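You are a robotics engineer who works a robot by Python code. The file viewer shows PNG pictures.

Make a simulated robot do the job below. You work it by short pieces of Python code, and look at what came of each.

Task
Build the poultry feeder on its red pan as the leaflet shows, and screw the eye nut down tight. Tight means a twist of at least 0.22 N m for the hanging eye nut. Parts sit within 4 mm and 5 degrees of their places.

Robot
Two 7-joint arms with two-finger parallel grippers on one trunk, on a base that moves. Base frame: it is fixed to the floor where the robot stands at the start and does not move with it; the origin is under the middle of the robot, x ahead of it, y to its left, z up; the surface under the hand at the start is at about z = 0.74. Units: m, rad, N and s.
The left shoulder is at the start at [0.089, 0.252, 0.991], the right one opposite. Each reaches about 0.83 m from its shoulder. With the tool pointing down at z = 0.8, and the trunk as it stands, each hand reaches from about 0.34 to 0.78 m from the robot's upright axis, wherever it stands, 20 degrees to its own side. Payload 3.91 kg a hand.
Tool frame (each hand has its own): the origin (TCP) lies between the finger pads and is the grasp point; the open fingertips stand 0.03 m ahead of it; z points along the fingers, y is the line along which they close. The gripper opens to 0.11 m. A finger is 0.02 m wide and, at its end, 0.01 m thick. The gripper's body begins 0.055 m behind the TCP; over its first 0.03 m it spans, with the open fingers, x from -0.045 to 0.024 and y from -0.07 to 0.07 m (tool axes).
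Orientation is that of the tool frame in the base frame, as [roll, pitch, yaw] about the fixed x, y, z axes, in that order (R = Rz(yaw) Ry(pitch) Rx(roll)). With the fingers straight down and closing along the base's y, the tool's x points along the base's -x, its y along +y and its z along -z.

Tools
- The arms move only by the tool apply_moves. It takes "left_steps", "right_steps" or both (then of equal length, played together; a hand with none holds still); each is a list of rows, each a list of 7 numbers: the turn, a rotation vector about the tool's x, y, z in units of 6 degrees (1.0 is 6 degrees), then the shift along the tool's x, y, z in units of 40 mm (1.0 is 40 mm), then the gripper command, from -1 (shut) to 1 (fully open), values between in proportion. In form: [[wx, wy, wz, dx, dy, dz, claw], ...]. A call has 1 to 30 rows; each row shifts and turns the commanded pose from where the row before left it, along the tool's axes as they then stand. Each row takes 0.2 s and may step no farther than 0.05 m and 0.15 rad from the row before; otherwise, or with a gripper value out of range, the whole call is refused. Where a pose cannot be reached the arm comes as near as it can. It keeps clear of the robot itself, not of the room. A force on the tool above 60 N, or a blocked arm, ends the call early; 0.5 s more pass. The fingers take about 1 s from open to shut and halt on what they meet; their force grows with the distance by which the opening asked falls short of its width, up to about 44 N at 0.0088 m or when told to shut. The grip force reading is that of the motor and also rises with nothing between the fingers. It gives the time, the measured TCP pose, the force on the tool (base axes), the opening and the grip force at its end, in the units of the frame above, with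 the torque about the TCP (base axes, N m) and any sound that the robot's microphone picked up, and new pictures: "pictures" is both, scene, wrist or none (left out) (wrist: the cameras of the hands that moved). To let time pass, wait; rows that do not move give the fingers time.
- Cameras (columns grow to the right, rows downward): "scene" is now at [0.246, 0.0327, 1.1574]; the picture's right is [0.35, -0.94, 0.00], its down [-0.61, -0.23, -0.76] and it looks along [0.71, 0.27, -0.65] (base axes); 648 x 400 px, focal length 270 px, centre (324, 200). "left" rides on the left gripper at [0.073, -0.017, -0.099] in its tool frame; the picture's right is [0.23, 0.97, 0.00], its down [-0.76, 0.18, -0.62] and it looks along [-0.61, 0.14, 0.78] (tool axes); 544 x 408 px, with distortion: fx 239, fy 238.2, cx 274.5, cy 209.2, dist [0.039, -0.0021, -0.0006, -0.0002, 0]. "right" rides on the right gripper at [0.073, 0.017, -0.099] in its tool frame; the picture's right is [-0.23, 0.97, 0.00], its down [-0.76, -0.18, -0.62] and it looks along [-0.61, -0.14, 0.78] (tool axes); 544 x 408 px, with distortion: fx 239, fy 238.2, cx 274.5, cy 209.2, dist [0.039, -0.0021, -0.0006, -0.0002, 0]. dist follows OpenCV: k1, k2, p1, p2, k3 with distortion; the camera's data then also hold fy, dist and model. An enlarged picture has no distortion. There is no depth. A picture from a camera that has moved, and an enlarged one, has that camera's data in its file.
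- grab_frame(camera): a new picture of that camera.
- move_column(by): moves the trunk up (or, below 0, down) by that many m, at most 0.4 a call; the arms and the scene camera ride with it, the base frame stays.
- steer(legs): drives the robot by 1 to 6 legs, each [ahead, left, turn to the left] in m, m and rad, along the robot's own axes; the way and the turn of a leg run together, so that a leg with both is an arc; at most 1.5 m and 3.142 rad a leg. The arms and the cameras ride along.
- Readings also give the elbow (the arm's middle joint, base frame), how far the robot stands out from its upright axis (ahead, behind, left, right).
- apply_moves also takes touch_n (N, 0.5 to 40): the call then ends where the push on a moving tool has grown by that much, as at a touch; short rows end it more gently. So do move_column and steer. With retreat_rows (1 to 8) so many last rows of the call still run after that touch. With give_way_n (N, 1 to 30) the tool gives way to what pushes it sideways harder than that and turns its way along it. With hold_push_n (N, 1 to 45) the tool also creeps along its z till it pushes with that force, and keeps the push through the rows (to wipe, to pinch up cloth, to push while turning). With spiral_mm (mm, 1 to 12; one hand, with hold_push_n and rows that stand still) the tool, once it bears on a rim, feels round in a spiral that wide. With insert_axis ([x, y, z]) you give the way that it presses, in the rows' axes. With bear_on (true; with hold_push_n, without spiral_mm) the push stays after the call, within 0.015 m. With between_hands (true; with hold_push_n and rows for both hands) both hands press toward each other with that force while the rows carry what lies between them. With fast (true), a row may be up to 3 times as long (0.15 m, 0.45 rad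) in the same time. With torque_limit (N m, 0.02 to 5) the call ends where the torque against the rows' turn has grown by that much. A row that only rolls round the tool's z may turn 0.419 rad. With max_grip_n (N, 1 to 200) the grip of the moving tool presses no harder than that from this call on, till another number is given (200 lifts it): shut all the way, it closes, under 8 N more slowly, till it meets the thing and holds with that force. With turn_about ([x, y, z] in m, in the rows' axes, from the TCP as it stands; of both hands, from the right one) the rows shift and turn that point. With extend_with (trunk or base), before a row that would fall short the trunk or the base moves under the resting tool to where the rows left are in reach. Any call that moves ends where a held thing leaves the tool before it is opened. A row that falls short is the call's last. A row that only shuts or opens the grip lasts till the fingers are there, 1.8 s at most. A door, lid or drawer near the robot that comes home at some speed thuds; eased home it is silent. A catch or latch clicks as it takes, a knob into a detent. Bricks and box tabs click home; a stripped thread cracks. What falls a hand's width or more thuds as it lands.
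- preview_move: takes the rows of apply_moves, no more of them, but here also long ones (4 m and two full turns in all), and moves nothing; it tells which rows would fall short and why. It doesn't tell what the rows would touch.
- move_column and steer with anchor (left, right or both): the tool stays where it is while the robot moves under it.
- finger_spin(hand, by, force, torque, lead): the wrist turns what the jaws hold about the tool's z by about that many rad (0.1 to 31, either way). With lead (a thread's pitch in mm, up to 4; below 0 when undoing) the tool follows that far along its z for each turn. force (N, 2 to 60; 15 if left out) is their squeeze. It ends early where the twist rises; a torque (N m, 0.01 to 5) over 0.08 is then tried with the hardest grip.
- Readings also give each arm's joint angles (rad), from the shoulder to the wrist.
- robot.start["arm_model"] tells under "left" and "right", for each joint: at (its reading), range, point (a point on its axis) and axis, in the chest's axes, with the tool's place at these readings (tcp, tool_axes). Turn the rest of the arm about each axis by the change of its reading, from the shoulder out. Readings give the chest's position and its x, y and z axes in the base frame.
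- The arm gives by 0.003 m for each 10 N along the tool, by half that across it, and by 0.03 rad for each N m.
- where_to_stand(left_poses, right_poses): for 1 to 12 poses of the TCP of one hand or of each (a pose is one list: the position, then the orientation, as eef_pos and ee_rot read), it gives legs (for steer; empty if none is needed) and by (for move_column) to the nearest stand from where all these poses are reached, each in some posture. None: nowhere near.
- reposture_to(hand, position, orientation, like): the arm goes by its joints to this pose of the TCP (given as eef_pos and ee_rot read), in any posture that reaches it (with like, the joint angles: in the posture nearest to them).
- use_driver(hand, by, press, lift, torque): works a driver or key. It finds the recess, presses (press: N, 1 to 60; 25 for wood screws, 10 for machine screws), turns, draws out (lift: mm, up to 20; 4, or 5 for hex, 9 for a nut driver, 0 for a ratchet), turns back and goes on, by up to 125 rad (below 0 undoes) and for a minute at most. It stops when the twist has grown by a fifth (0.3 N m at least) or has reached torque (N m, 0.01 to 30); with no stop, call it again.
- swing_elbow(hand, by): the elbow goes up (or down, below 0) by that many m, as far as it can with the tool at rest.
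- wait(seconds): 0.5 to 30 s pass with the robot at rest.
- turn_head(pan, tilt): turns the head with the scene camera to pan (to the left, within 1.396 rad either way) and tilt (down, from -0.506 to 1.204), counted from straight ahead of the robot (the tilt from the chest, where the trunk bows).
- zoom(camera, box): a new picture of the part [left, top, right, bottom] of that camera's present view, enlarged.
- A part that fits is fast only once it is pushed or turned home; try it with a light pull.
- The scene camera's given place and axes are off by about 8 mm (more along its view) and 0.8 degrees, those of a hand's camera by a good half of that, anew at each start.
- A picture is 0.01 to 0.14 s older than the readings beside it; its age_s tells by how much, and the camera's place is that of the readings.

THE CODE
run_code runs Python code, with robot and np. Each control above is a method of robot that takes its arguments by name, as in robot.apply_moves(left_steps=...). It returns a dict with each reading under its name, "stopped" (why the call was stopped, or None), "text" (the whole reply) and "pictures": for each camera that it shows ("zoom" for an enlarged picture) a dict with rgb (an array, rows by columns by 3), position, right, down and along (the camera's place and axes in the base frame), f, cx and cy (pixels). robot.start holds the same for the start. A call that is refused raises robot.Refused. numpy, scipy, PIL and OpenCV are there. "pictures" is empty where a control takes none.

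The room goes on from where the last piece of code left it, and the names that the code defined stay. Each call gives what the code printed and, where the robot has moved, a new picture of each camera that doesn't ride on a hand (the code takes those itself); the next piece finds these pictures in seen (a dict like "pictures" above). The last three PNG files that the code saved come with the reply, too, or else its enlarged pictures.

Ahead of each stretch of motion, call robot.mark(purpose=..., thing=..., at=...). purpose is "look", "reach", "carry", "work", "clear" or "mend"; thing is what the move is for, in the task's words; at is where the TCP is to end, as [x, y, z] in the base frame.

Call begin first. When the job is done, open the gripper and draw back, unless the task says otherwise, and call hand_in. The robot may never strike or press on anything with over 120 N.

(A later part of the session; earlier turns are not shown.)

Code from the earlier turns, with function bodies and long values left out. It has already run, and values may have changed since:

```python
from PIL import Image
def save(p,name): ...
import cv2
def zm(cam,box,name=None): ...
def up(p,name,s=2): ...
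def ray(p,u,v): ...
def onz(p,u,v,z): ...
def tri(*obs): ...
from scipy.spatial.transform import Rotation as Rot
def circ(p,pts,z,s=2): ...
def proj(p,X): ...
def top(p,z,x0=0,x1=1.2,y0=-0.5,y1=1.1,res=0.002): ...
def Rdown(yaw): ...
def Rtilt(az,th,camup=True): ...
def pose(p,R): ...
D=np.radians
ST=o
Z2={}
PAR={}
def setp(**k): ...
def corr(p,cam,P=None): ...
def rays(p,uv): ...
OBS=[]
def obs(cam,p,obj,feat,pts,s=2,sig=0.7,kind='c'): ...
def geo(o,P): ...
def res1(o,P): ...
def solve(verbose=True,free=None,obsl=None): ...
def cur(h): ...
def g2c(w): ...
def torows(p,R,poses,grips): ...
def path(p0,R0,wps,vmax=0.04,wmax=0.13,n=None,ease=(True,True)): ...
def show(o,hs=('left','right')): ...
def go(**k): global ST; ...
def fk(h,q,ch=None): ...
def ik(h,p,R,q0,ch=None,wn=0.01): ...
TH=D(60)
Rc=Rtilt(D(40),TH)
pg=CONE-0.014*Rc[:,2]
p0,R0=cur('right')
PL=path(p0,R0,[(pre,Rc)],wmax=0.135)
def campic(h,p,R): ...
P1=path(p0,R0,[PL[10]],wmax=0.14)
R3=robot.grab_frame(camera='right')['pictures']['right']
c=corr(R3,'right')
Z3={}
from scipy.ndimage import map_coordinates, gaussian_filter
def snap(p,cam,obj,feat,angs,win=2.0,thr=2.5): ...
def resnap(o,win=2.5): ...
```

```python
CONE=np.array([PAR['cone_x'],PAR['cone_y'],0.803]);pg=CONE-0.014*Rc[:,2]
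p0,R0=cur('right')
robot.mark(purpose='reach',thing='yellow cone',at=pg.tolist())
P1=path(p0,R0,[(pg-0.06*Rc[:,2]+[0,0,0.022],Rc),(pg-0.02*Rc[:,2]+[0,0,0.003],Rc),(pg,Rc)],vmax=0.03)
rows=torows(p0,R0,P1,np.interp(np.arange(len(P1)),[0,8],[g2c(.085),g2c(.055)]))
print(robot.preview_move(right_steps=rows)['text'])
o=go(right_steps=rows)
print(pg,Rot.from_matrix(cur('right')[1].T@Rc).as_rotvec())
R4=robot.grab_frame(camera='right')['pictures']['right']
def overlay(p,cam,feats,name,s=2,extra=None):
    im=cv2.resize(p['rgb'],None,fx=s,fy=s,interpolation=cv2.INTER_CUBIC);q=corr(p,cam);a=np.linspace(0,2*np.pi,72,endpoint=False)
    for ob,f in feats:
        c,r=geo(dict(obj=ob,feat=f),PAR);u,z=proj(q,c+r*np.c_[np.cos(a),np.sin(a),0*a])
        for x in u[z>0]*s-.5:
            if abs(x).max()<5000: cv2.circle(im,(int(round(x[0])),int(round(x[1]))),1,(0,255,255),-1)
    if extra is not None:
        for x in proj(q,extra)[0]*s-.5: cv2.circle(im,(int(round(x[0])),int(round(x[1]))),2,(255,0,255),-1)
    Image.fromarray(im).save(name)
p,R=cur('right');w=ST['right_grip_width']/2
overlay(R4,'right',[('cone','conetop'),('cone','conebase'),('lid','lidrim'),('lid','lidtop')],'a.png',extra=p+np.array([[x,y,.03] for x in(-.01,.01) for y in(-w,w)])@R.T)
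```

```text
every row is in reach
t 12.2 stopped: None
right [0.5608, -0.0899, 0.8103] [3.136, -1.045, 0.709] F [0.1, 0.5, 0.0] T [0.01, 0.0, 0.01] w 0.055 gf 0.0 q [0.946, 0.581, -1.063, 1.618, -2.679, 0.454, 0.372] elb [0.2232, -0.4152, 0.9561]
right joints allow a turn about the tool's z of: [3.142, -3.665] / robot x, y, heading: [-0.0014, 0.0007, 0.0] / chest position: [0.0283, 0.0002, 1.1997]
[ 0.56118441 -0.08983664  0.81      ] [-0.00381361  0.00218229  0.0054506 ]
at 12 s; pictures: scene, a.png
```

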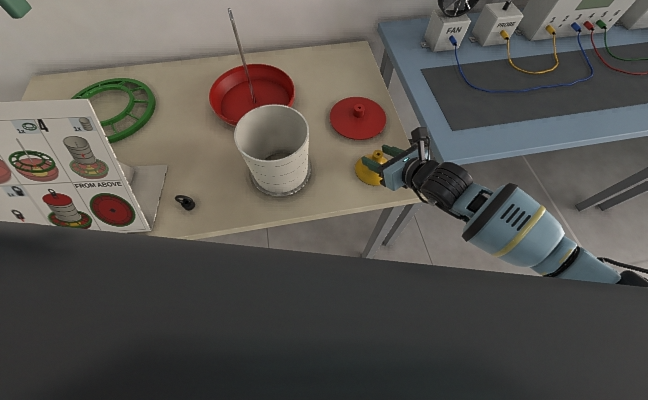

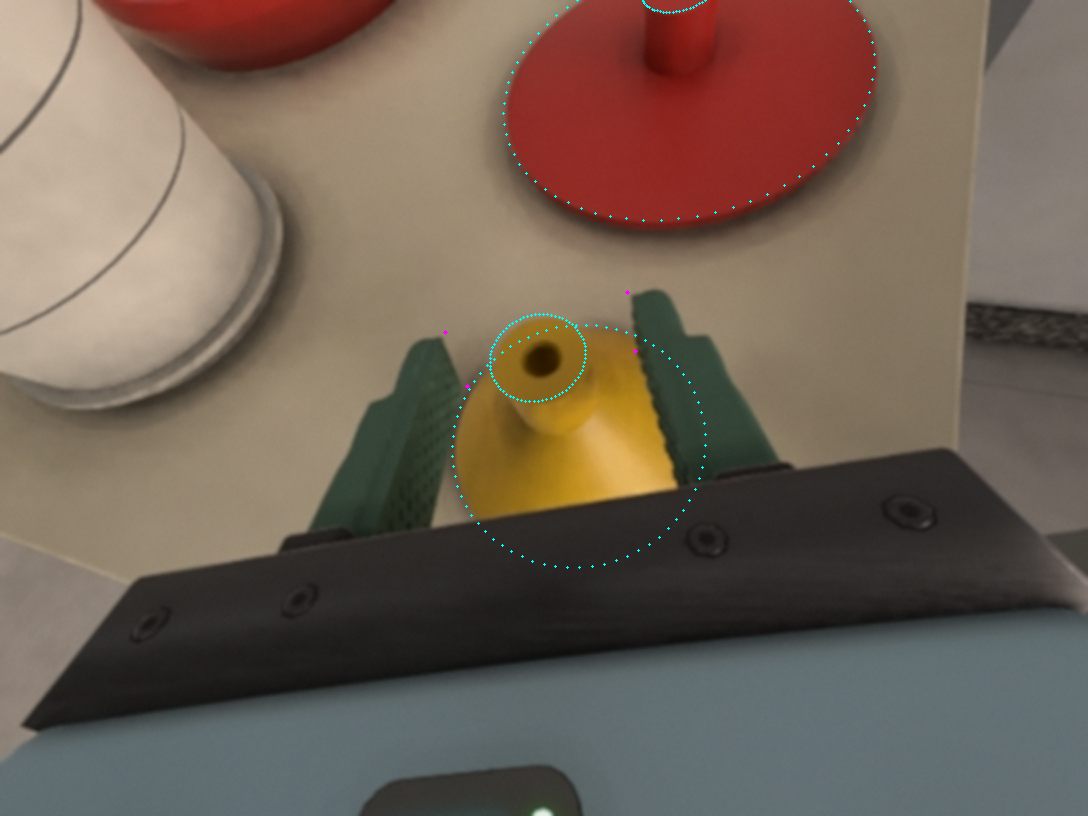

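```python
Z4={}
Z4['cone']=zm('right',[215,140,345,238]);Z4['lid']=zm('right',[245,0,445,150])
up(Z4['cone'],'a.png')
robot.mark(purpose='reach',thing='yellow cone',at=pg.tolist())
o=go(right_steps=[[0,0,0,0,0,0,-1]],max_grip_n=30)
Z4['cone2']=zm('right',[215,140,345,238]);up(Z4['cone2'],'b.png')
G_cone=cur('right')
```

```text
t 14.1 stopped: None
right [0.5613, -0.0901, 0.8104] [3.136, -1.045, 0.708] F [0.1, -0.6, 0.7] T [0.05, -0.01, -0.01] w 0.0245 gf 26.3 q [0.948, 0.579, -1.063, 1.618, -2.677, 0.454, 0.372] elb [0.2232, -0.4152, 0.9561]
right joints allow a turn about the tool's z of: [3.142, -3.665] / robot x, y, heading: [-0.0014, 0.0007, 0.0] / chest position: [0.0282, 0.0002, 1.1997]
at 14 s; pictures: scene, a.png, b.png
```

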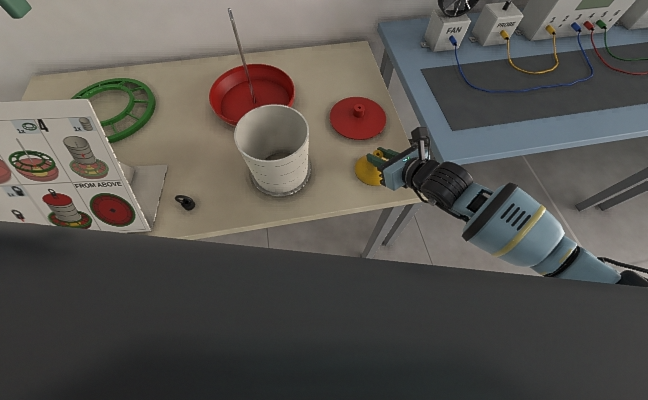

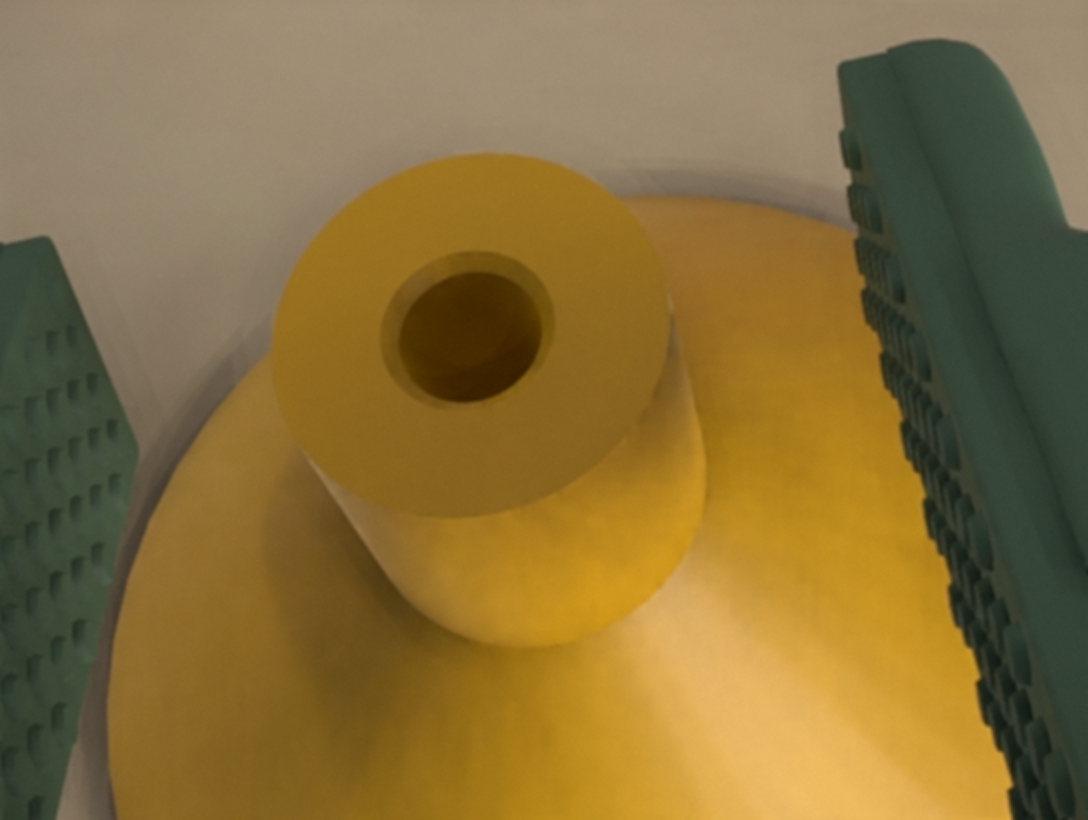

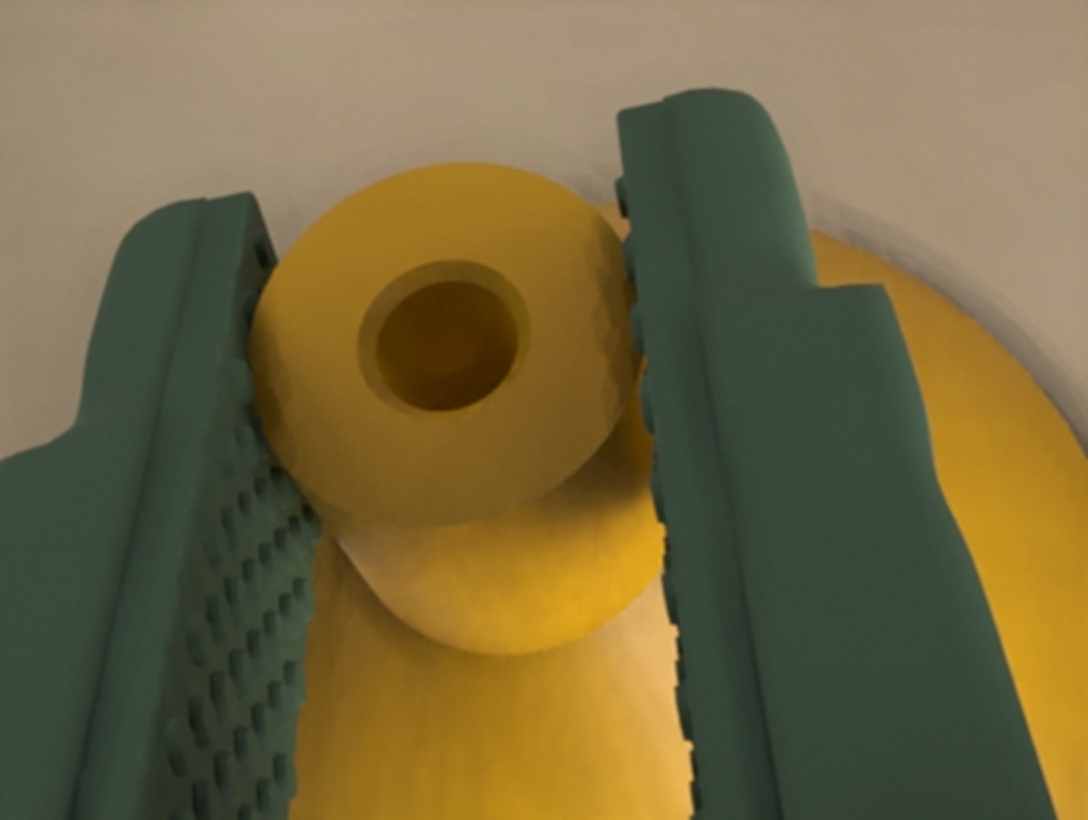

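```python
obs('right',Z4['cone'],'cone','conetop',[(468,330)],kind='p',sig=1.5)
obs('right',Z4['cone'],'cone','conetop',[(272,355),(340,210),(490,152),(620,202),(672,315),(600,460),(450,517),(330,480)],sig=1.5)
obs('right',Z4['cone'],'cone','conenb',[(400,592),(530,647),(640,605),(706,480)],sig=1.5)
obs('right',Z4['cone'],'cone','conebase',[(108,710),(130,570),(200,435),(660,196),(760,206),(840,226)],sig=1.5)
for o in OBS[-3:]: resnap(o,2)
uv=snap(Z4['lid'],'right','lid','lidrim',np.r_[np.linspace(D(-110),D(-60),5),np.linspace(D(90),D(130),5)],5);obs('right',Z4['lid'],'lid','lidrim',uv,s=1,sig=1);OBS[-1]['snapped']=True
OBS[:]=[o for o in OBS if not(o['feat']=='ringio' and o['p'] is Z2['ring'])]
sd=solve()
c=corr(Z4['cone2'],'right');zt=PAR['tz']+PAR['conetop_h']
Xg=onz(c,445/2,339/2,zt);print('held top',Xg,'tool',G_cone[1].T@(Xg-G_cone[0]))
NN=np.array([np.cos(.283),np.sin(.283)]);TT=np.array([-NN[1],NN[0]])
cR0=np.array(ST['chest axes']).T
def chest(n,t,hd):
    xy=n*NN+t*TT;Rz=Rot.from_euler('z',hd).as_matrix();return np.r_[xy,0]+Rz@[0.0296,0,1.199],Rz@cR0
PAN=np.array([PAR['pan_x'],PAR['pan_y']]);RING=np.array([PAR['ring_x'],PAR['ring_y']]);HOP=np.array([PAR['hop_x'],PAR['hop_y']]);LID=np.array([PAR['lid_x'],PAR['lid_y']]);NUT=np.array([PAR['nut_x'],PAR['nut_y']])
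for k,v in dict(pan=PAN,ring=RING,hop=HOP,lid=LID,nut=NUT).items():print(k,v@NN,v@TT)
qr=np.array([1.7,.6,-1.3,1.6,-1.5,1.3,-.8]);ql=np.array([.1,2.0,.46,1.7,2.2,-1.4,.4])
for n,t,hd in[(.27,.10,.283),(.27,.12,.15),(.27,.16,.15),(.24,.12,.15)]:
    ch=chest(n,t,hd);print('stand',n,t,hd)
    for nm,h,p,R in[('coneup','right',[*PAN,1.09],Rtilt(D(45),TH)),('conedn','right',[*PAN,.815],Rtilt(D(45),TH)),('hoppick','right',[*(HOP-.078*TT),.9],Rdown(.283)),('hopup','right',[*(HOP-.078*TT+.14*NN),1.19],Rdown(.283)),('hopover','right',[*(PAN-.078*TT),1.19],Rdown(.283)),('lid','right',[*LID,.8],Rdown(1.2)),('lidover','right',[*PAN,1.085],Rdown(1.2)),('nutR','right',[*NUT,.775],Rdown(1.57)),('nutL','left',[*NUT,.775],Rdown(1.57)),('ring','left',[*(RING-.124*TT),.772],Rdown(.283)),('ringover','left',[*(PAN+.124*TT),1.07],Rdown(.283))]:
        q,e1,e2=ik(h,np.array(p),R,qr if h=='right' else ql,ch);pts=fk(h,q,ch)[2]
        print('  ',nm,q.round(2),round(e1,3),round(e2,2),'sw %.3f'%np.linalg.norm(pts[5]-pts[1]),'elb n,t,z',np.round([pts[3][:2]@NN,pts[3][:2]@TT,pts[3][2]],2))
```

```text
scene0 -0.0077(0.2); scene1 -0.0040(0.2); scene2 -0.0080(0.2); scene3 0.0044(0.3); scene4 0.0062(0.3); scene5 -0.0065(0.2); left0 -0.0007(1.6); left1 0.0018(1.5); left2 0.0036(1.9); left3 -0.0027(4.4); left4 0.0015(4.6); left5 0.0010(5.0); right0 -0.0007(0.2); right1 0.0009(0.1); right2 0.0010(0.3); right3 -0.0018(0.3); right4 0.0125(0.4); right5 0.0067(0.5); tz 0.7385(0.7); cone_x 0.5711(0.2); cone_y -0.0820(0.1); conetop_h 0.0714(0.8); conetop_r 0.0130(0.0); conenb_h 0.0467(0.8); conenb_r 0.0130(0.1); conebase_h 0.0045(0.8); conebase_r 0.0500(0.0); conebot_r 0.0488(0.5); hop_x 0.5348(0.3); hop_y 0.1631(0.2); hoptop_h 0.1629(0.8); hoptop_r 0.0800(0.1); hopfl_h 0.0135(1.0); hopfl_r 0.0782(0.2); hopin_h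 0.1628(0.8); hopin_r 0.0761(0.1); lid_x 0.7481(0.4); lid_y -0.0308(0.1); lidrim_h 0.0118(0.7); lidrim_r 0.0843(0.1); lidtop_h 0.0480(0.7); lidtop_r 0.0151(0.1); lidnb_h 0.0236(0.8); lidnb_r 0.0149(0.1); pan_x 0.7789(0.6); pan_y 0.2886(0.4); panrim_h 0.0476(0.7); panrim_r 0.1248(0.2); rodtip_h 0.2728(0.7); panfl_h 0.0051(0.8); panfl_r 0.1055(0.3); ring_x 0.6991(0.8); ring_y 0.7191(1.1); ringbot_r 0.1307(0.4); ringtop_h 0.0141(0.3); ringtop_r 0.1309(0.2); ringfi_h 0.0141(0.3); ringfi_r 0.1173(0.2); ringio_h 0.0313(0.3); ringio_r 0.0814(0.2); ringii_h 0.0294(0.3); ringii_r 0.0709(0.2); nut_x 0.4138(0.3); nut_y 0.3760(0.5); nuttop_h 0.0168(0.2); nuttop_r 0.0140(0.1); nutbot_r 0.0141(0.1)
s/conetop 0.2 | s/conetop 0.2 | r/conetop 0.8 | s/conetop 0.5 | s/conetop 0.2 | r/conetop 0.7 | s/conenb 0.6 | s/conenb 0.1 | s/conebase 0.2 | s/conebase 0.3 | r/conebase 0.3 | s/conebot 0.3 | s/conebot 1.4 | s/hoptop 0.2 | r/hoptop 0.6 | s/hoptop 0.3 | s/hopin 0.1 | s/hopin 0.1 | s/hopfl 0.2 | r/hopfl 0.3 | s/hopfl 0.3 | s/lidrim 0.4 | r/lidrim 0.6 | s/lidrim 0.4 | s/lidtop 0.3 | s/lidtop 0.2 | s/lidtop 0.3 | s/lidtop 0.3 | s/lidnb 0.4 | s/lidnb 0.1 | s/panrim 0.2 | s/panrim 0.2 | s/panrim 0.4 | s/rodtip 0.3 | s/rodtip 0.5 | s/rodtip 0.3 | s/panfl 0.6 | s/panfl 0.3 | s/panfl 0.4 | s/ringbot 0.2 | s/ringbot 0.1 | s/ringtop 0.2 | s/ringtop 0.1 | s/ringfi 0.3 | s/ringfi 0.1 | s/ringio 0.2 | s/ringii 0.4 | s/nuttop 0.7 | s/nuttop 0.2 | s/nuttop 0.2 | s/nuttop 0.1 | s/nuttop 0.2 | l/nuttop 0.1 | s/nutbot 0.1 | s/nutbot 0.1 | l/nutbot 0.9 | r/conetop 1.0 | r/conetop 0.9 | r/conebase 0.2 | r/panrim 0.6 | r/panfl 0.7 | r/hoptop 0.4 | r/hopfl 1.0 | r/conetop 0.8 | r/conetop 0.8 | r/conenb 1.2 | r/conebase 1.8 | r/lidrim 0.6
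held top [ 0.57046923 -0.08128772  0.80990586] tool [ 0.0059449  -0.00079427  0.01122508]
pan 0.8284605790543215 0.05959425958433133
ring 0.8721103909346593 0.4952775118412062
hop 0.5590508308003165 0.007243905139378345
lid 0.7097893761896429 -0.23843478941912
nut 0.5023485261139107 0.24547981426251425
stand 0.27 0.1 0.283
   coneup [ 1.29  0.39 -0.84  2.03 -2.66  1.35  0.63] 0.0 0.0 sw 0.389 elb n,t,z [ 0.58 -0.26  1.02]
   conedn [ 0.45 -0.32 -0.06  1.63 -2.86  0.83 -0.67] 0.002 0.03 sw 0.482 elb n,t,z [ 0.38 -0.05  0.88]
   hoppick [ 1.67  0.83 -1.72  2.45 -1.95  1.49 -1.49] 0.0 0.0 sw 0.274 elb n,t,z [ 0.56 -0.38  1.12]
   hopup [ 2.08  0.64 -1.17  1.86 -1.3   2.   -1.84] 0.0 0.0 sw 0.432 elb n,t,z [ 0.6  -0.33  1.25]
   hopover [ 2.15  0.33 -1.34  1.22 -1.47  1.93 -2.21] 0.0 0.0 sw 0.560 elb n,t,z [ 0.63 -0.23  1.27]
   lid [ 2.15  0.8  -2.57  1.83 -1.71  0.73 -3.  ] 0.005 0.06 sw 0.438 elb n,t,z [ 0.56 -0.38  1.22]
   lidover [ 2.    0.19 -1.41  1.24 -1.57  1.75 -3.  ] 0.001 0.01 sw 0.556 elb n,t,z [ 0.65 -0.19  1.22]
   nutR [ 1.59 -0.32 -2.04  1.58 -1.91  1.23 -2.4 ] 0.0 0.0 sw 0.493 elb n,t,z [ 0.6  -0.02  1.08]
   nutL [-1.15  2.57  0.66  2.29  1.11 -0.77  3.  ] 0.041 0.21 sw 0.320 elb n,t,z [0.61 0.52 1.19]
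   ring [-1.15  2.57  0.77  1.33  1.83 -0.7   0.64] 0.046 0.15 sw 0.540 elb n,t,z [0.61 0.52 1.19]
   ringover [-1.08  2.57  1.57  1.65  1.67 -1.43  1.08] 0.044 0.21 sw 0.479 elb n,t,z [0.61 0.51 1.23]
stand 0.27 0.12 0.15
   coneup [ 1.34  0.3  -0.89  1.92 -2.6   1.27  0.55] 0.0 0.0 sw 0.416 elb n,t,z [ 0.55 -0.25  1.03]
   conedn [ 0.6  -0.06 -0.45  1.53 -2.86  0.75 -0.25] 0.0 0.0 sw 0.503 elb n,t,z [ 0.39 -0.12  0.88]
   hoppick [ 1.71  0.75 -1.73  2.36 -1.9   1.47 -1.63] 0.0 0.0 sw 0.300 elb n,t,z [ 0.51 -0.37  1.13]
   hopup [ 2.1   0.52 -1.21  1.74 -1.34  1.98 -1.98] 0.0 0.0 sw 0.460 elb n,t,z [ 0.56 -0.32  1.25]
   hopover [ 2.17  0.15 -1.36  1.02 -1.49  1.9  -2.36] 0.0 0.0 sw 0.587 elb n,t,z [ 0.6  -0.2   1.28]
   lid [ 2.13  0.62 -2.57  1.74 -1.69  0.68 -3.  ] 0.01 0.12 sw 0.458 elb n,t,z [ 0.54 -0.35  1.22]
   lidover [ 2.02  0.07 -1.45  1.18 -1.57  1.69 -3.  ] 0.012 0.09 sw 0.565 elb n,t,z [ 0.61 -0.18  1.23]
   nutR [ 1.59 -0.37 -2.06  1.57 -1.91  1.22 -2.48] 0.0 0.0 sw 0.495 elb n,t,z [ 0.58 -0.03  1.08]
   nutL [-1.15  2.57  0.64  2.27  1.21 -0.74  3.  ] 0.041 0.28 sw 0.326 elb n,t,z [0.66 0.49 1.18]
   ring [-1.15  2.57  0.66  1.28  1.97 -0.72  0.64] 0.014 0.05 sw 0.550 elb n,t,z [0.66 0.49 1.19]
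   ringover [-1.07  2.57  1.57  1.59  1.68 -1.56  1.15] 0.017 0.08 sw 0.490 elb n,t,z [0.66 0.48 1.23]
stand 0.27 0.16 0.15
   coneup [ 1.32  0.4  -0.85  1.96 -2.53  1.23  0.51] 0.0 0.0 sw 0.407 elb n,t,z [ 0.54 -0.24  1.03]
   conedn [ 0.69  0.18 -0.62  1.57 -2.78  0.69 -0.02] 0.0 0.0 sw 0.495 elb n,t,z [ 0.41 -0.15  0.89]
   hoppick [ 1.68  0.89 -1.7   2.38 -1.91  1.47 -1.76] 0.0 0.0 sw 0.294 elb n,t,z [ 0.47 -0.36  1.13]
   hopup [ 2.09  0.61 -1.2   1.75 -1.34  2.   -2.06] 0.0 0.0 sw 0.456 elb n,t,z [ 0.54 -0.3   1.25]
   hopover [ 2.16  0.24 -1.36  1.07 -1.49  1.91 -2.41] 0.0 0.0 sw 0.581 elb n,t,z [ 0.59 -0.19  1.27]
   lid [ 2.13  0.71 -2.57  1.74 -1.77  0.69 -3.  ] 0.014 0.17 sw 0.459 elb n,t,z [ 0.52 -0.33  1.22]
   lidover [ 2.02  0.18 -1.46  1.27 -1.57  1.7  -3.  ] 0.014 0.11 sw 0.550 elb n,t,z [ 0.61 -0.17  1.23]
   nutR [ 1.63 -0.26 -2.08  1.72 -1.95  1.21 -2.44] 0.0 0.0 sw 0.464 elb n,t,z [ 0.59 -0.02  1.08]
   nutL [-1.15  2.57  0.7   2.27  1.24 -0.72  3.  ] 0.059 0.3 sw 0.325 elb n,t,z [0.66 0.53 1.19]
   ring [-1.15  2.57  0.72  1.35  1.85 -0.72  0.78] 0.026 0.08 sw 0.537 elb n,t,z [0.66 0.53 1.19]
   ringover [-1.08  2.57  1.57  1.65  1.67 -1.47  1.21] 0.035 0.17 sw 0.479 elb n,t,z [0.66 0.52 1.23]
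stand 0.24 0.12 0.15
   coneup [ 1.38  0.28 -0.9   1.8  -2.57  1.19  0.52] 0.0 0.0 sw 0.445 elb n,t,z [ 0.53 -0.24  1.04]
   conedn [ 0.79  0.08 -0.67  1.41 -2.84  0.65  0.02] 0.0 0.0 sw 0.527 elb n,t,z [ 0.41 -0.16  0.9 ]
   hoppick [ 1.72  0.73 -1.71  2.26 -1.87  1.46 -1.71] 0.0 0.0 sw 0.328 elb n,t,z [ 0.49 -0.37  1.13]
   hopup [ 2.11  0.48 -1.25  1.61 -1.38  1.97 -2.08] 0.0 0.0 sw 0.487 elb n,t,z [ 0.54 -0.3   1.26]
   hopover [ 2.19  0.05 -1.39  0.78 -1.52  1.89 -2.51] 0.0 0.0 sw 0.615 elb n,t,z [ 0.57 -0.17  1.28]
   lid [ 2.12  0.56 -2.57  1.66 -1.66  0.66 -3.  ] 0.013 0.16 sw 0.476 elb n,t,z [ 0.52 -0.34  1.22]
   lidover [ 2.05  0.05 -1.5   1.11 -1.57  1.63 -3.  ] 0.021 0.16 sw 0.576 elb n,t,z [ 0.58 -0.17  1.23]
   nutR [ 1.59 -0.34 -2.03  1.5  -1.89  1.22 -2.58] 0.0 0.0 sw 0.509 elb n,t,z [ 0.55 -0.04  1.08]
   nutL [-1.15  2.57  0.66  2.23  1.21 -0.76  3.  ] 0.033 0.23 sw 0.337 elb n,t,z [0.63 0.49 1.19]
   ring [-1.15  2.57  0.67  1.22  2.   -0.71  0.58] 0.028 0.09 sw 0.559 elb n,t,z [0.63 0.49 1.19]
   ringover [-1.08  2.57  1.57  1.52  1.67 -1.53  1.08] 0.025 0.12 sw 0.505 elb n,t,z [0.63 0.48 1.23]
at 14 s; pictures: none, as the robot has not moved
```

```python
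p0,R0=cur('right')
Rl=Rtilt(D(68),TH);pl=np.array([0.555,-0.125,1.115])
P1=path(p0,R0,[(p0+[0,0,.04],R0),(pl,Rl)],vmax=0.04)
rows=torows(p0,R0,P1,[-1]*len(P1));print(len(rows))
pv=robot.preview_move(right_steps=rows)['text'];print(pv)
assert 'every row is in reach' in pv
robot.mark(purpose='carry',thing='yellow cone',at=pl.tolist())
o=go(right_steps=rows)
Z5=zm('right',[215,140,345,238]);up(Z5,'a.png')
R5=robot.grab_frame(camera='right')['pictures']['right'];up(R5,'b.png')
```

```text
10
every row is in reach
t 16.5 stopped: None
right [0.5549, -0.1239, 1.1168] [3.14, -1.044, 1.183] F [0.4, 1.0, -0.2] T [-0.03, -0.01, -0.02] w 0.0245 gf 25.9 q [1.567, 0.829, -1.021, 1.792, -1.407, 0.895, -0.387] elb [0.2808, -0.4764, 1.1221]
right joints allow a turn about the tool's z of: [3.491, -2.618] / robot x, y, heading: [-0.0014, 0.0007, 0.0] / chest position: [0.028, 0.0002, 1.2004]
at 17 s; pictures: scene, a.png, b.png
```

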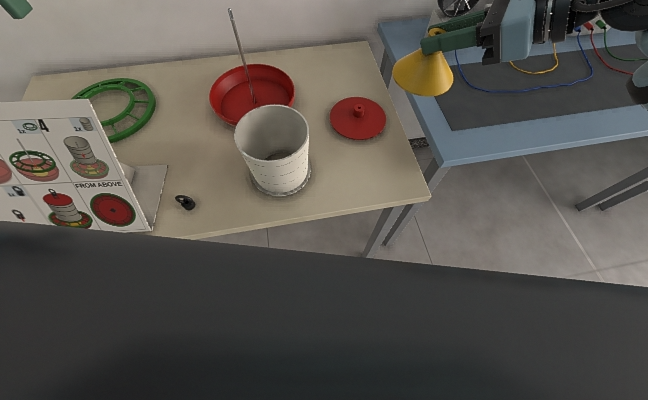

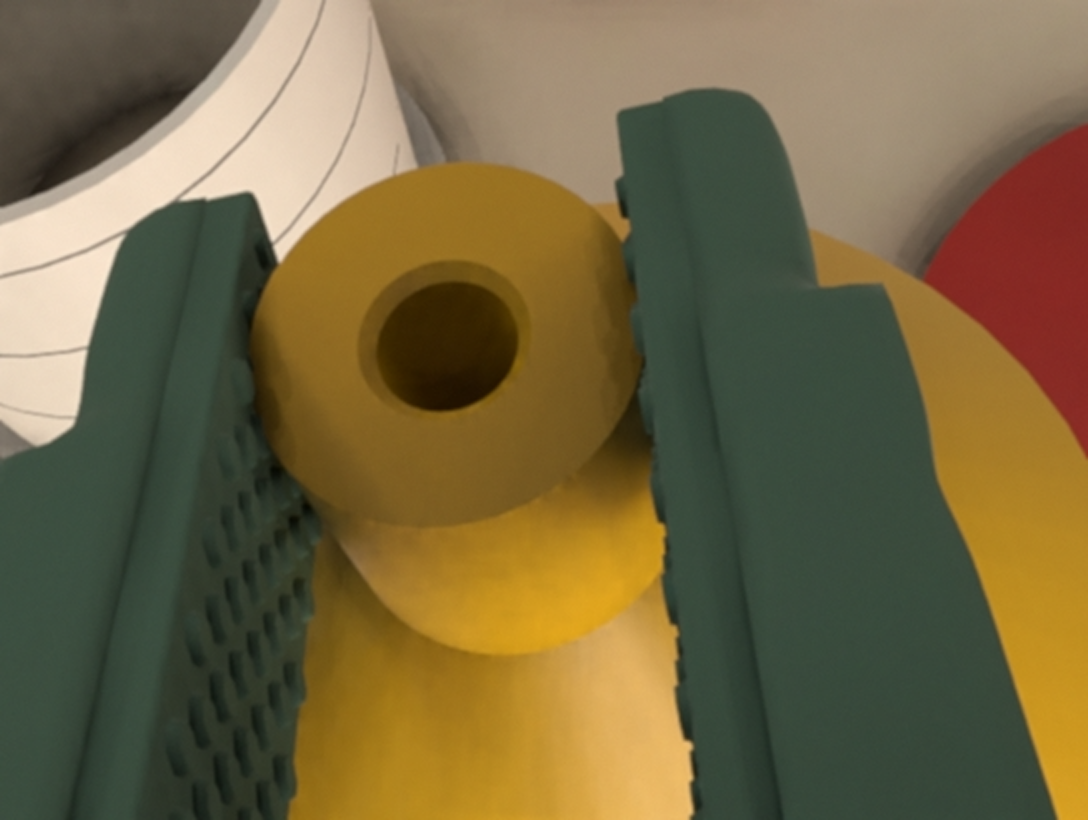

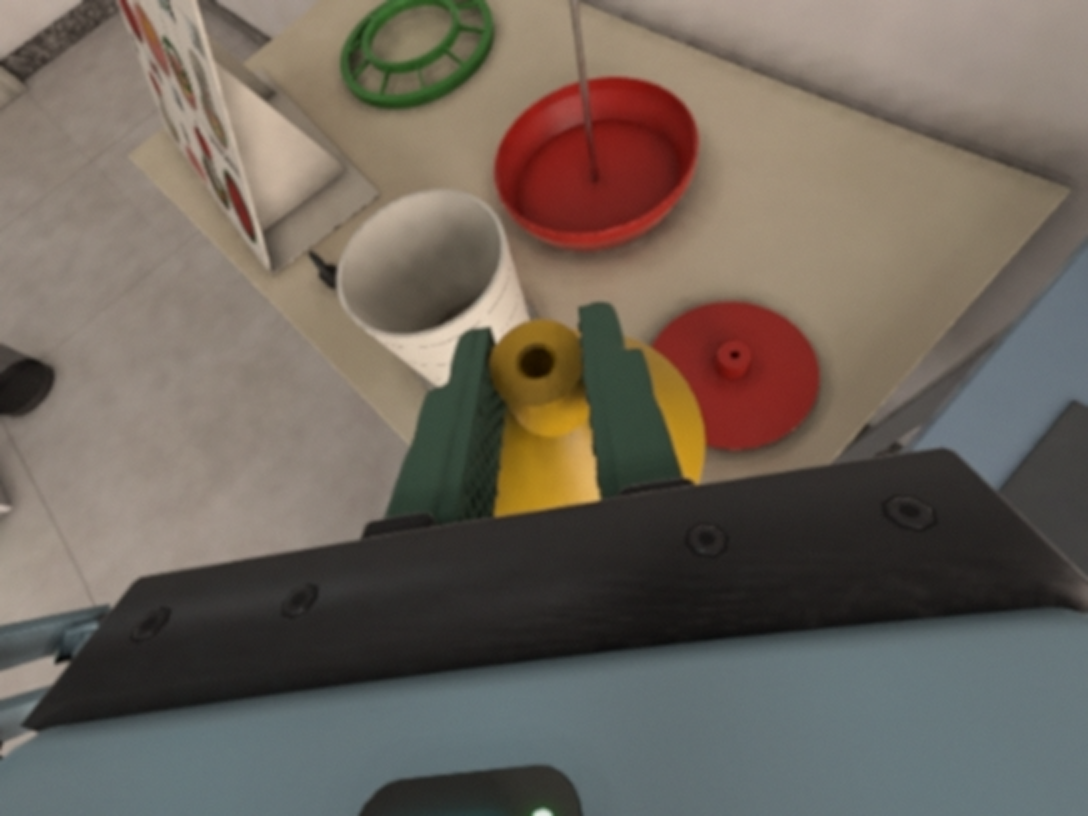

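```python
c=corr(R5,'right');print('bin',[onz(c,12,192,z).round(2) for z in(0,.3,.4)],[onz(c,3,252,z).round(2) for z in(0,.2)])
Z5=dict(cone=Z5,ring=zm('right',[160,0,260,75]),pan=zm('right',[225,25,370,134]),lid=zm('right',[310,140,430,230]),hop=zm('right',[145,85,275,183]))
Z5['sc']=zm('scene',[375,22,495,102])
overlay(Z5['ring'],'right',[('ring','ringtop'),('ring','ringbot'),('ring','ringio')],'a.png')
overlay(Z5['pan'],'right',[('pan','panrim'),('pan','panfl')],'b.png',extra=np.array([[*PAN,z] for z in np.arange(.745,1.01,.02)]))
up(Z5['sc'],'c.png');T5=cur('right')
```

```text
bin [array([-0.93,  1.49,  0.  ]), array([-0.57,  1.09,  0.3 ]), array([-0.45,  0.95,  0.4 ])] [array([-1.02,  1.06,  0.  ]), array([-0.77,  0.86,  0.2 ])]
at 17 s; pictures: a.png, b.png, c.png
```

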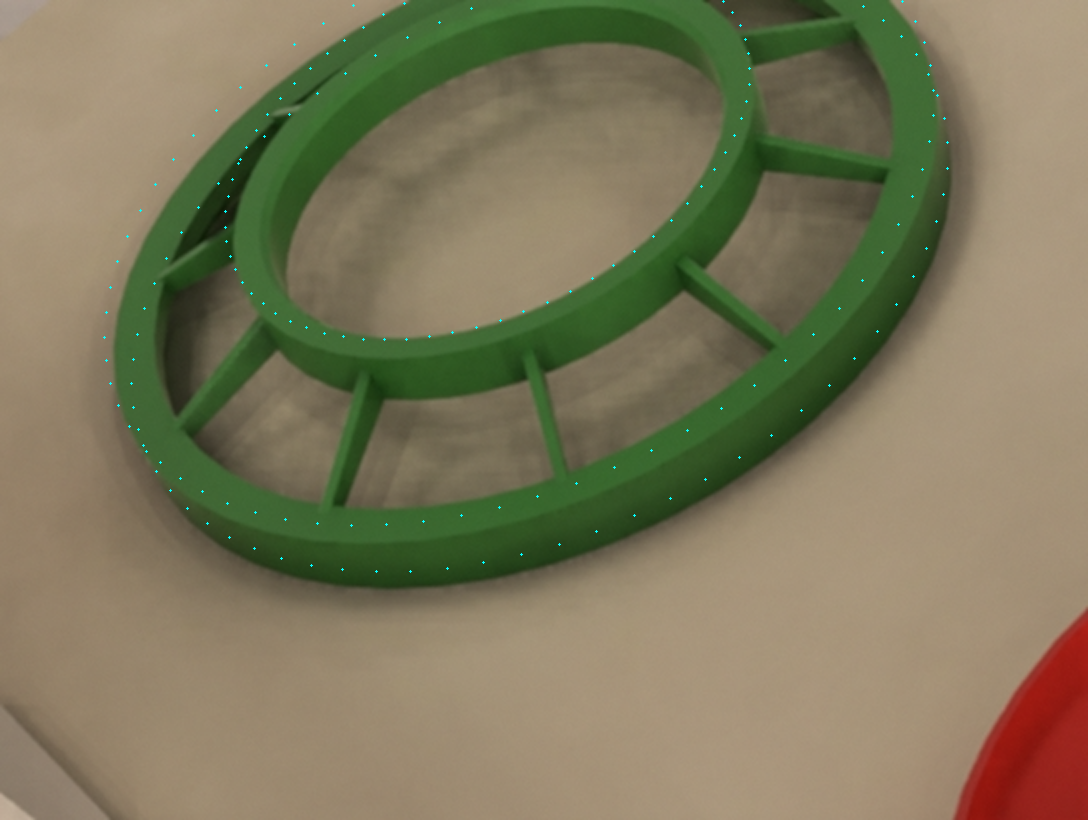

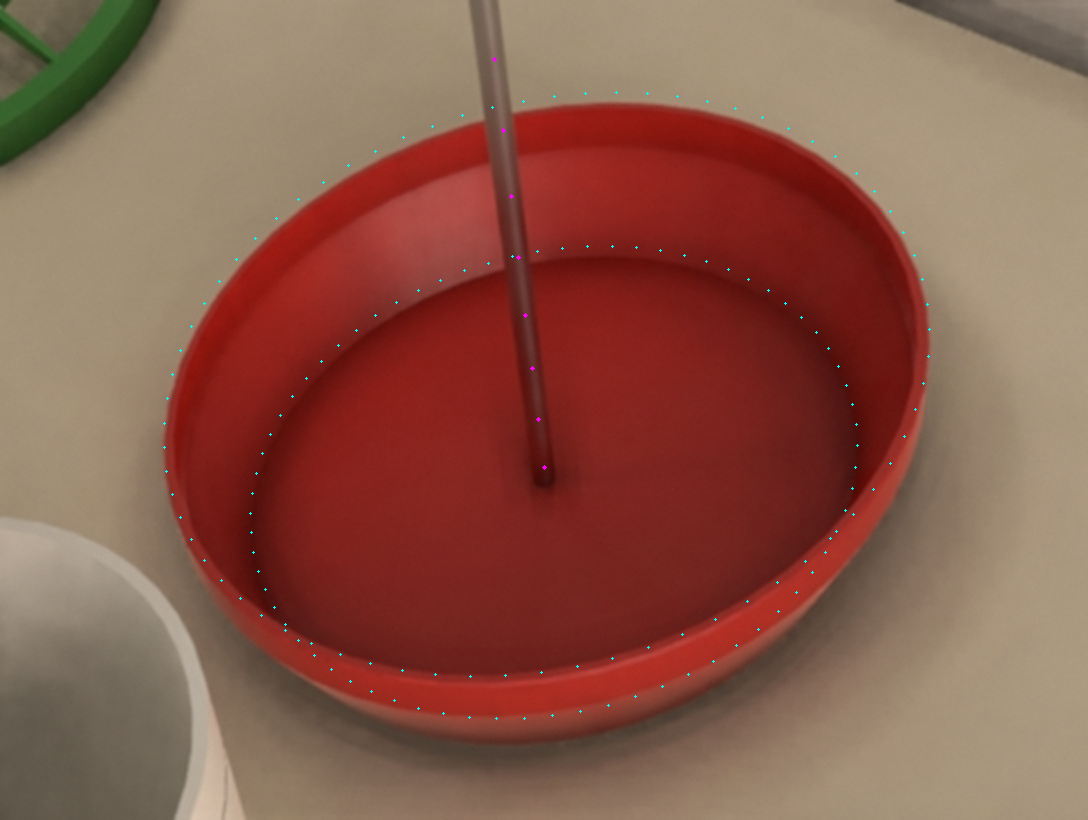

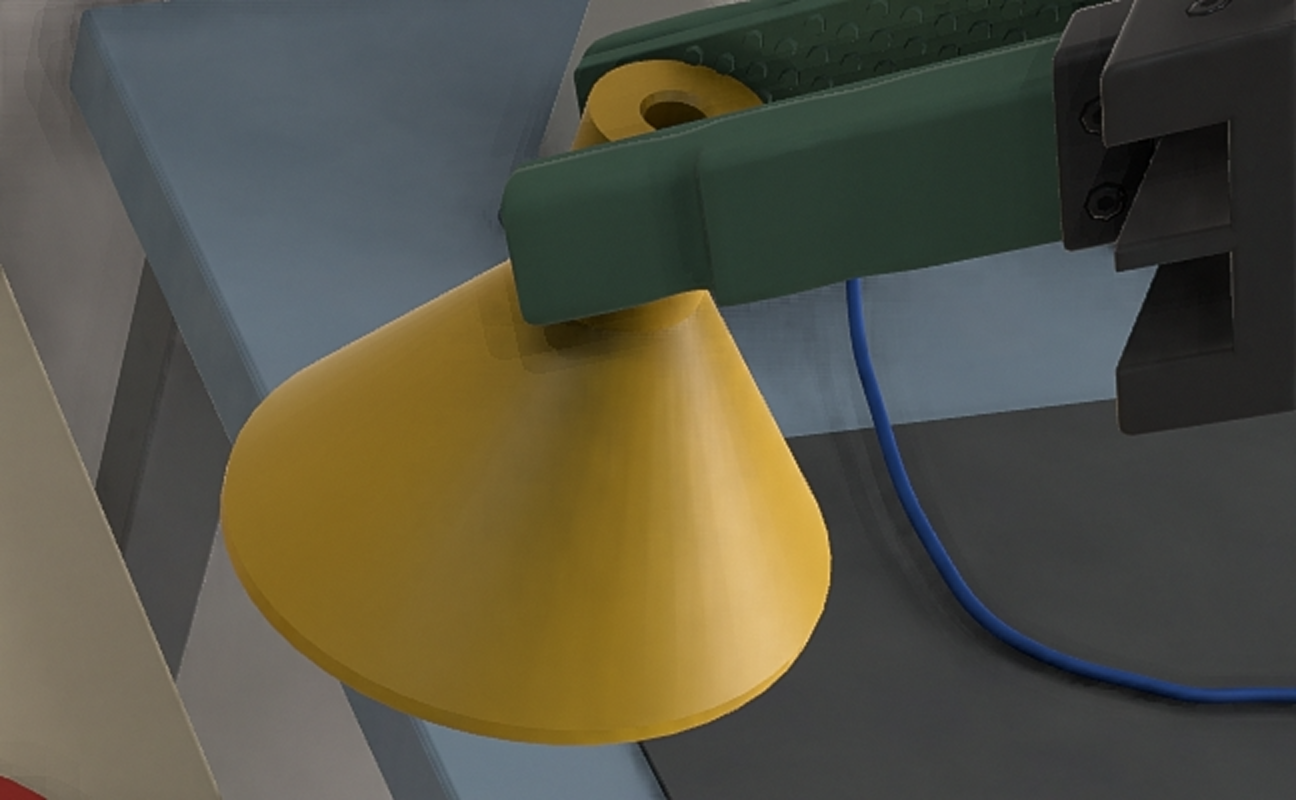

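```python
robot.mark(purpose='carry',thing='yellow cone',at=[0.79,0.157,1.117])
o=robot.steer(legs=[[0.239,0.145,0.2]]);ST=o;show(o)
o=robot.turn_head(pan=0.1,tilt=0.85);ST=o;show(o)
R6=robot.grab_frame(camera='right')['pictures']['right'];up(R6,'a.png')
L6=robot.grab_frame(camera='left')['pictures']['left'];up(L6,'b.png');S6=o['pictures']['scene']
```

```text
t 18.9 stopped: None
left [0.5479, 0.6535, 1.22] [-3.139, 0.0, -2.945] F [0.5, 0.3, 0.5] T [-0.04, 0.0, 0.02] w 0.11 gf 0.1 q [0.106, 2.199, 0.459, 1.756, 2.194, -1.585, 0.417] elb [0.2391, 0.6962, 1.3861]
right [0.7904, 0.1562, 1.1164] [-3.141, -1.042, 1.381] F [0.3, 0.7, -0.9] T [0.0, 0.0, -0.02] w 0.0245 gf 26.3 q [1.566, 0.829, -1.023, 1.794, -1.408, 0.895, -0.386] elb [0.5908, -0.2485, 1.122]
robot x, y, heading: [0.2224, 0.1691, 0.198] / chest position: [0.2486, 0.1744, 1.1994]
t 20.0 stopped: None
left [0.5475, 0.6532, 1.2203] [-3.139, 0.0, -2.945] F [0.0, 0.1, -0.4] T [-0.05, -0.01, 0.03] w 0.11 gf 0.0 q [0.106, 2.199, 0.461, 1.756, 2.194, -1.585, 0.417] elb [0.2391, 0.6962, 1.3861]
right [0.7901, 0.156, 1.1169] [3.14, -1.042, 1.381] F [0.5, 0.0, 0.1] T [0.01, -0.02, 0.01] w 0.0245 gf 25.7 q [1.566, 0.829, -1.023, 1.794, -1.408, 0.895, -0.386] elb [0.5909, -0.246, 1.1211]
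robot x, y, heading: [0.2226, 0.1693, 0.198] / chest position: [0.2482, 0.1741, 1.1994]
at 20 s; pictures: scene, a.png, b.png
```

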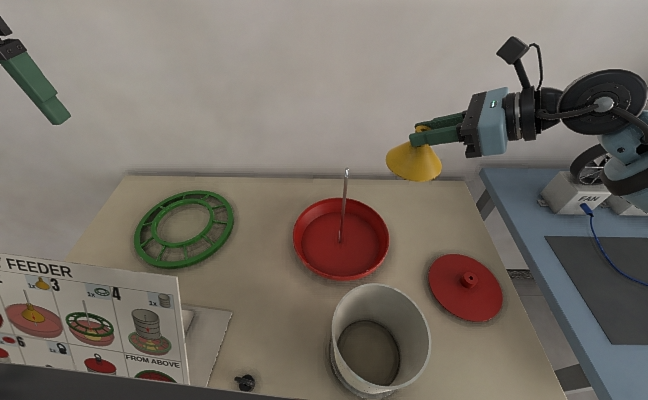

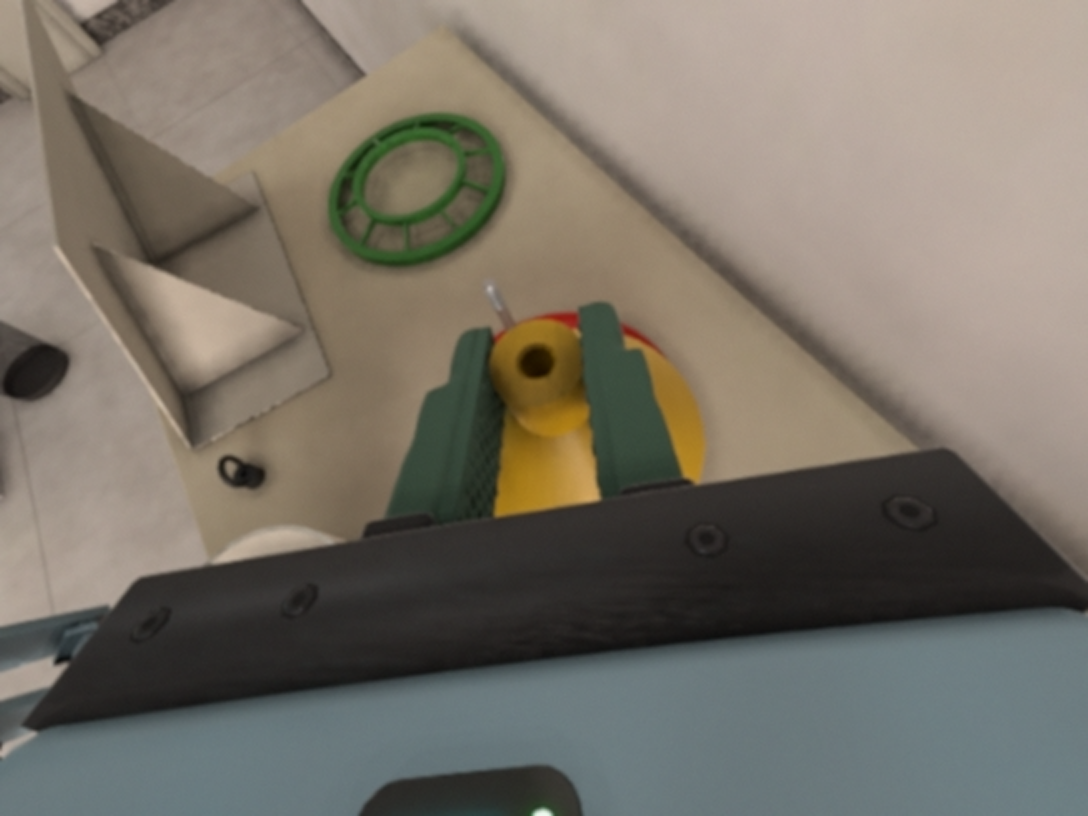

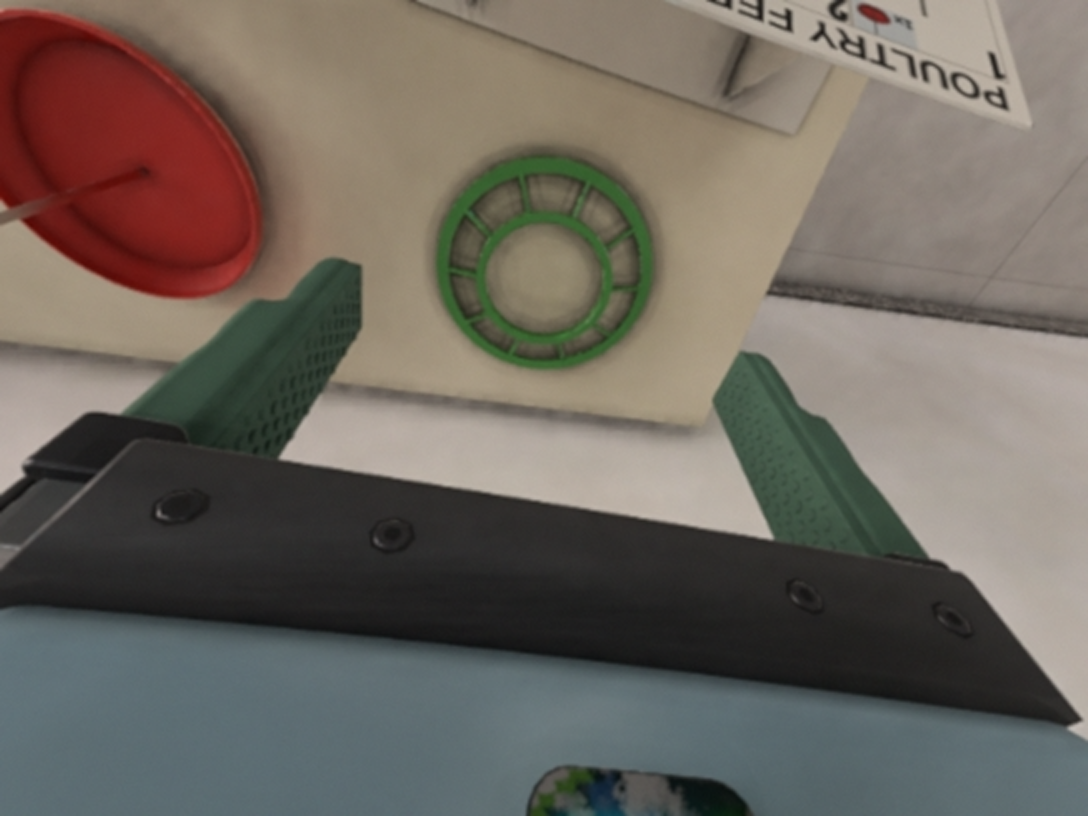

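```python
T6=cur('right');T6l=cur('left')
Z6=dict(pan=zm('scene',[255,165,425,285]),rod=zm('scene',[292,150,400,217]),cone=zm('scene',[365,117,473,184]),ring=zm('scene',[115,185,255,271]),lid=zm('scene',[405,248,530,325]),hop=zm('scene',[290,282,480,400]),nut=zm('scene',[191,333,299,400]))
Z6r=dict(rod=zm('right',[215,130,306,198]),ring=zm('right',[150,50,270,140]),nut=zm('right',[80,200,171,268]))
Z6l=dict(ring=zm('left',[195,72,355,192]),pan=zm('left',[0,0,200,150]))
overlay(Z6['pan'],'scene',[('pan','panrim'),('pan','panfl'),('pan','rodtip')],'a.png')
overlay(Z6r['rod'],'right',[('pan','panrim'),('pan','rodtip')],'b.png',extra=np.array([[*PAN,z] for z in np.arange(.75,1.011,.02)]))
overlay(Z6l['ring'],'left',[('ring','ringtop'),('ring','ringfi')],'c.png')
```

```text
at 20 s; pictures: a.png, b.png, c.png
```

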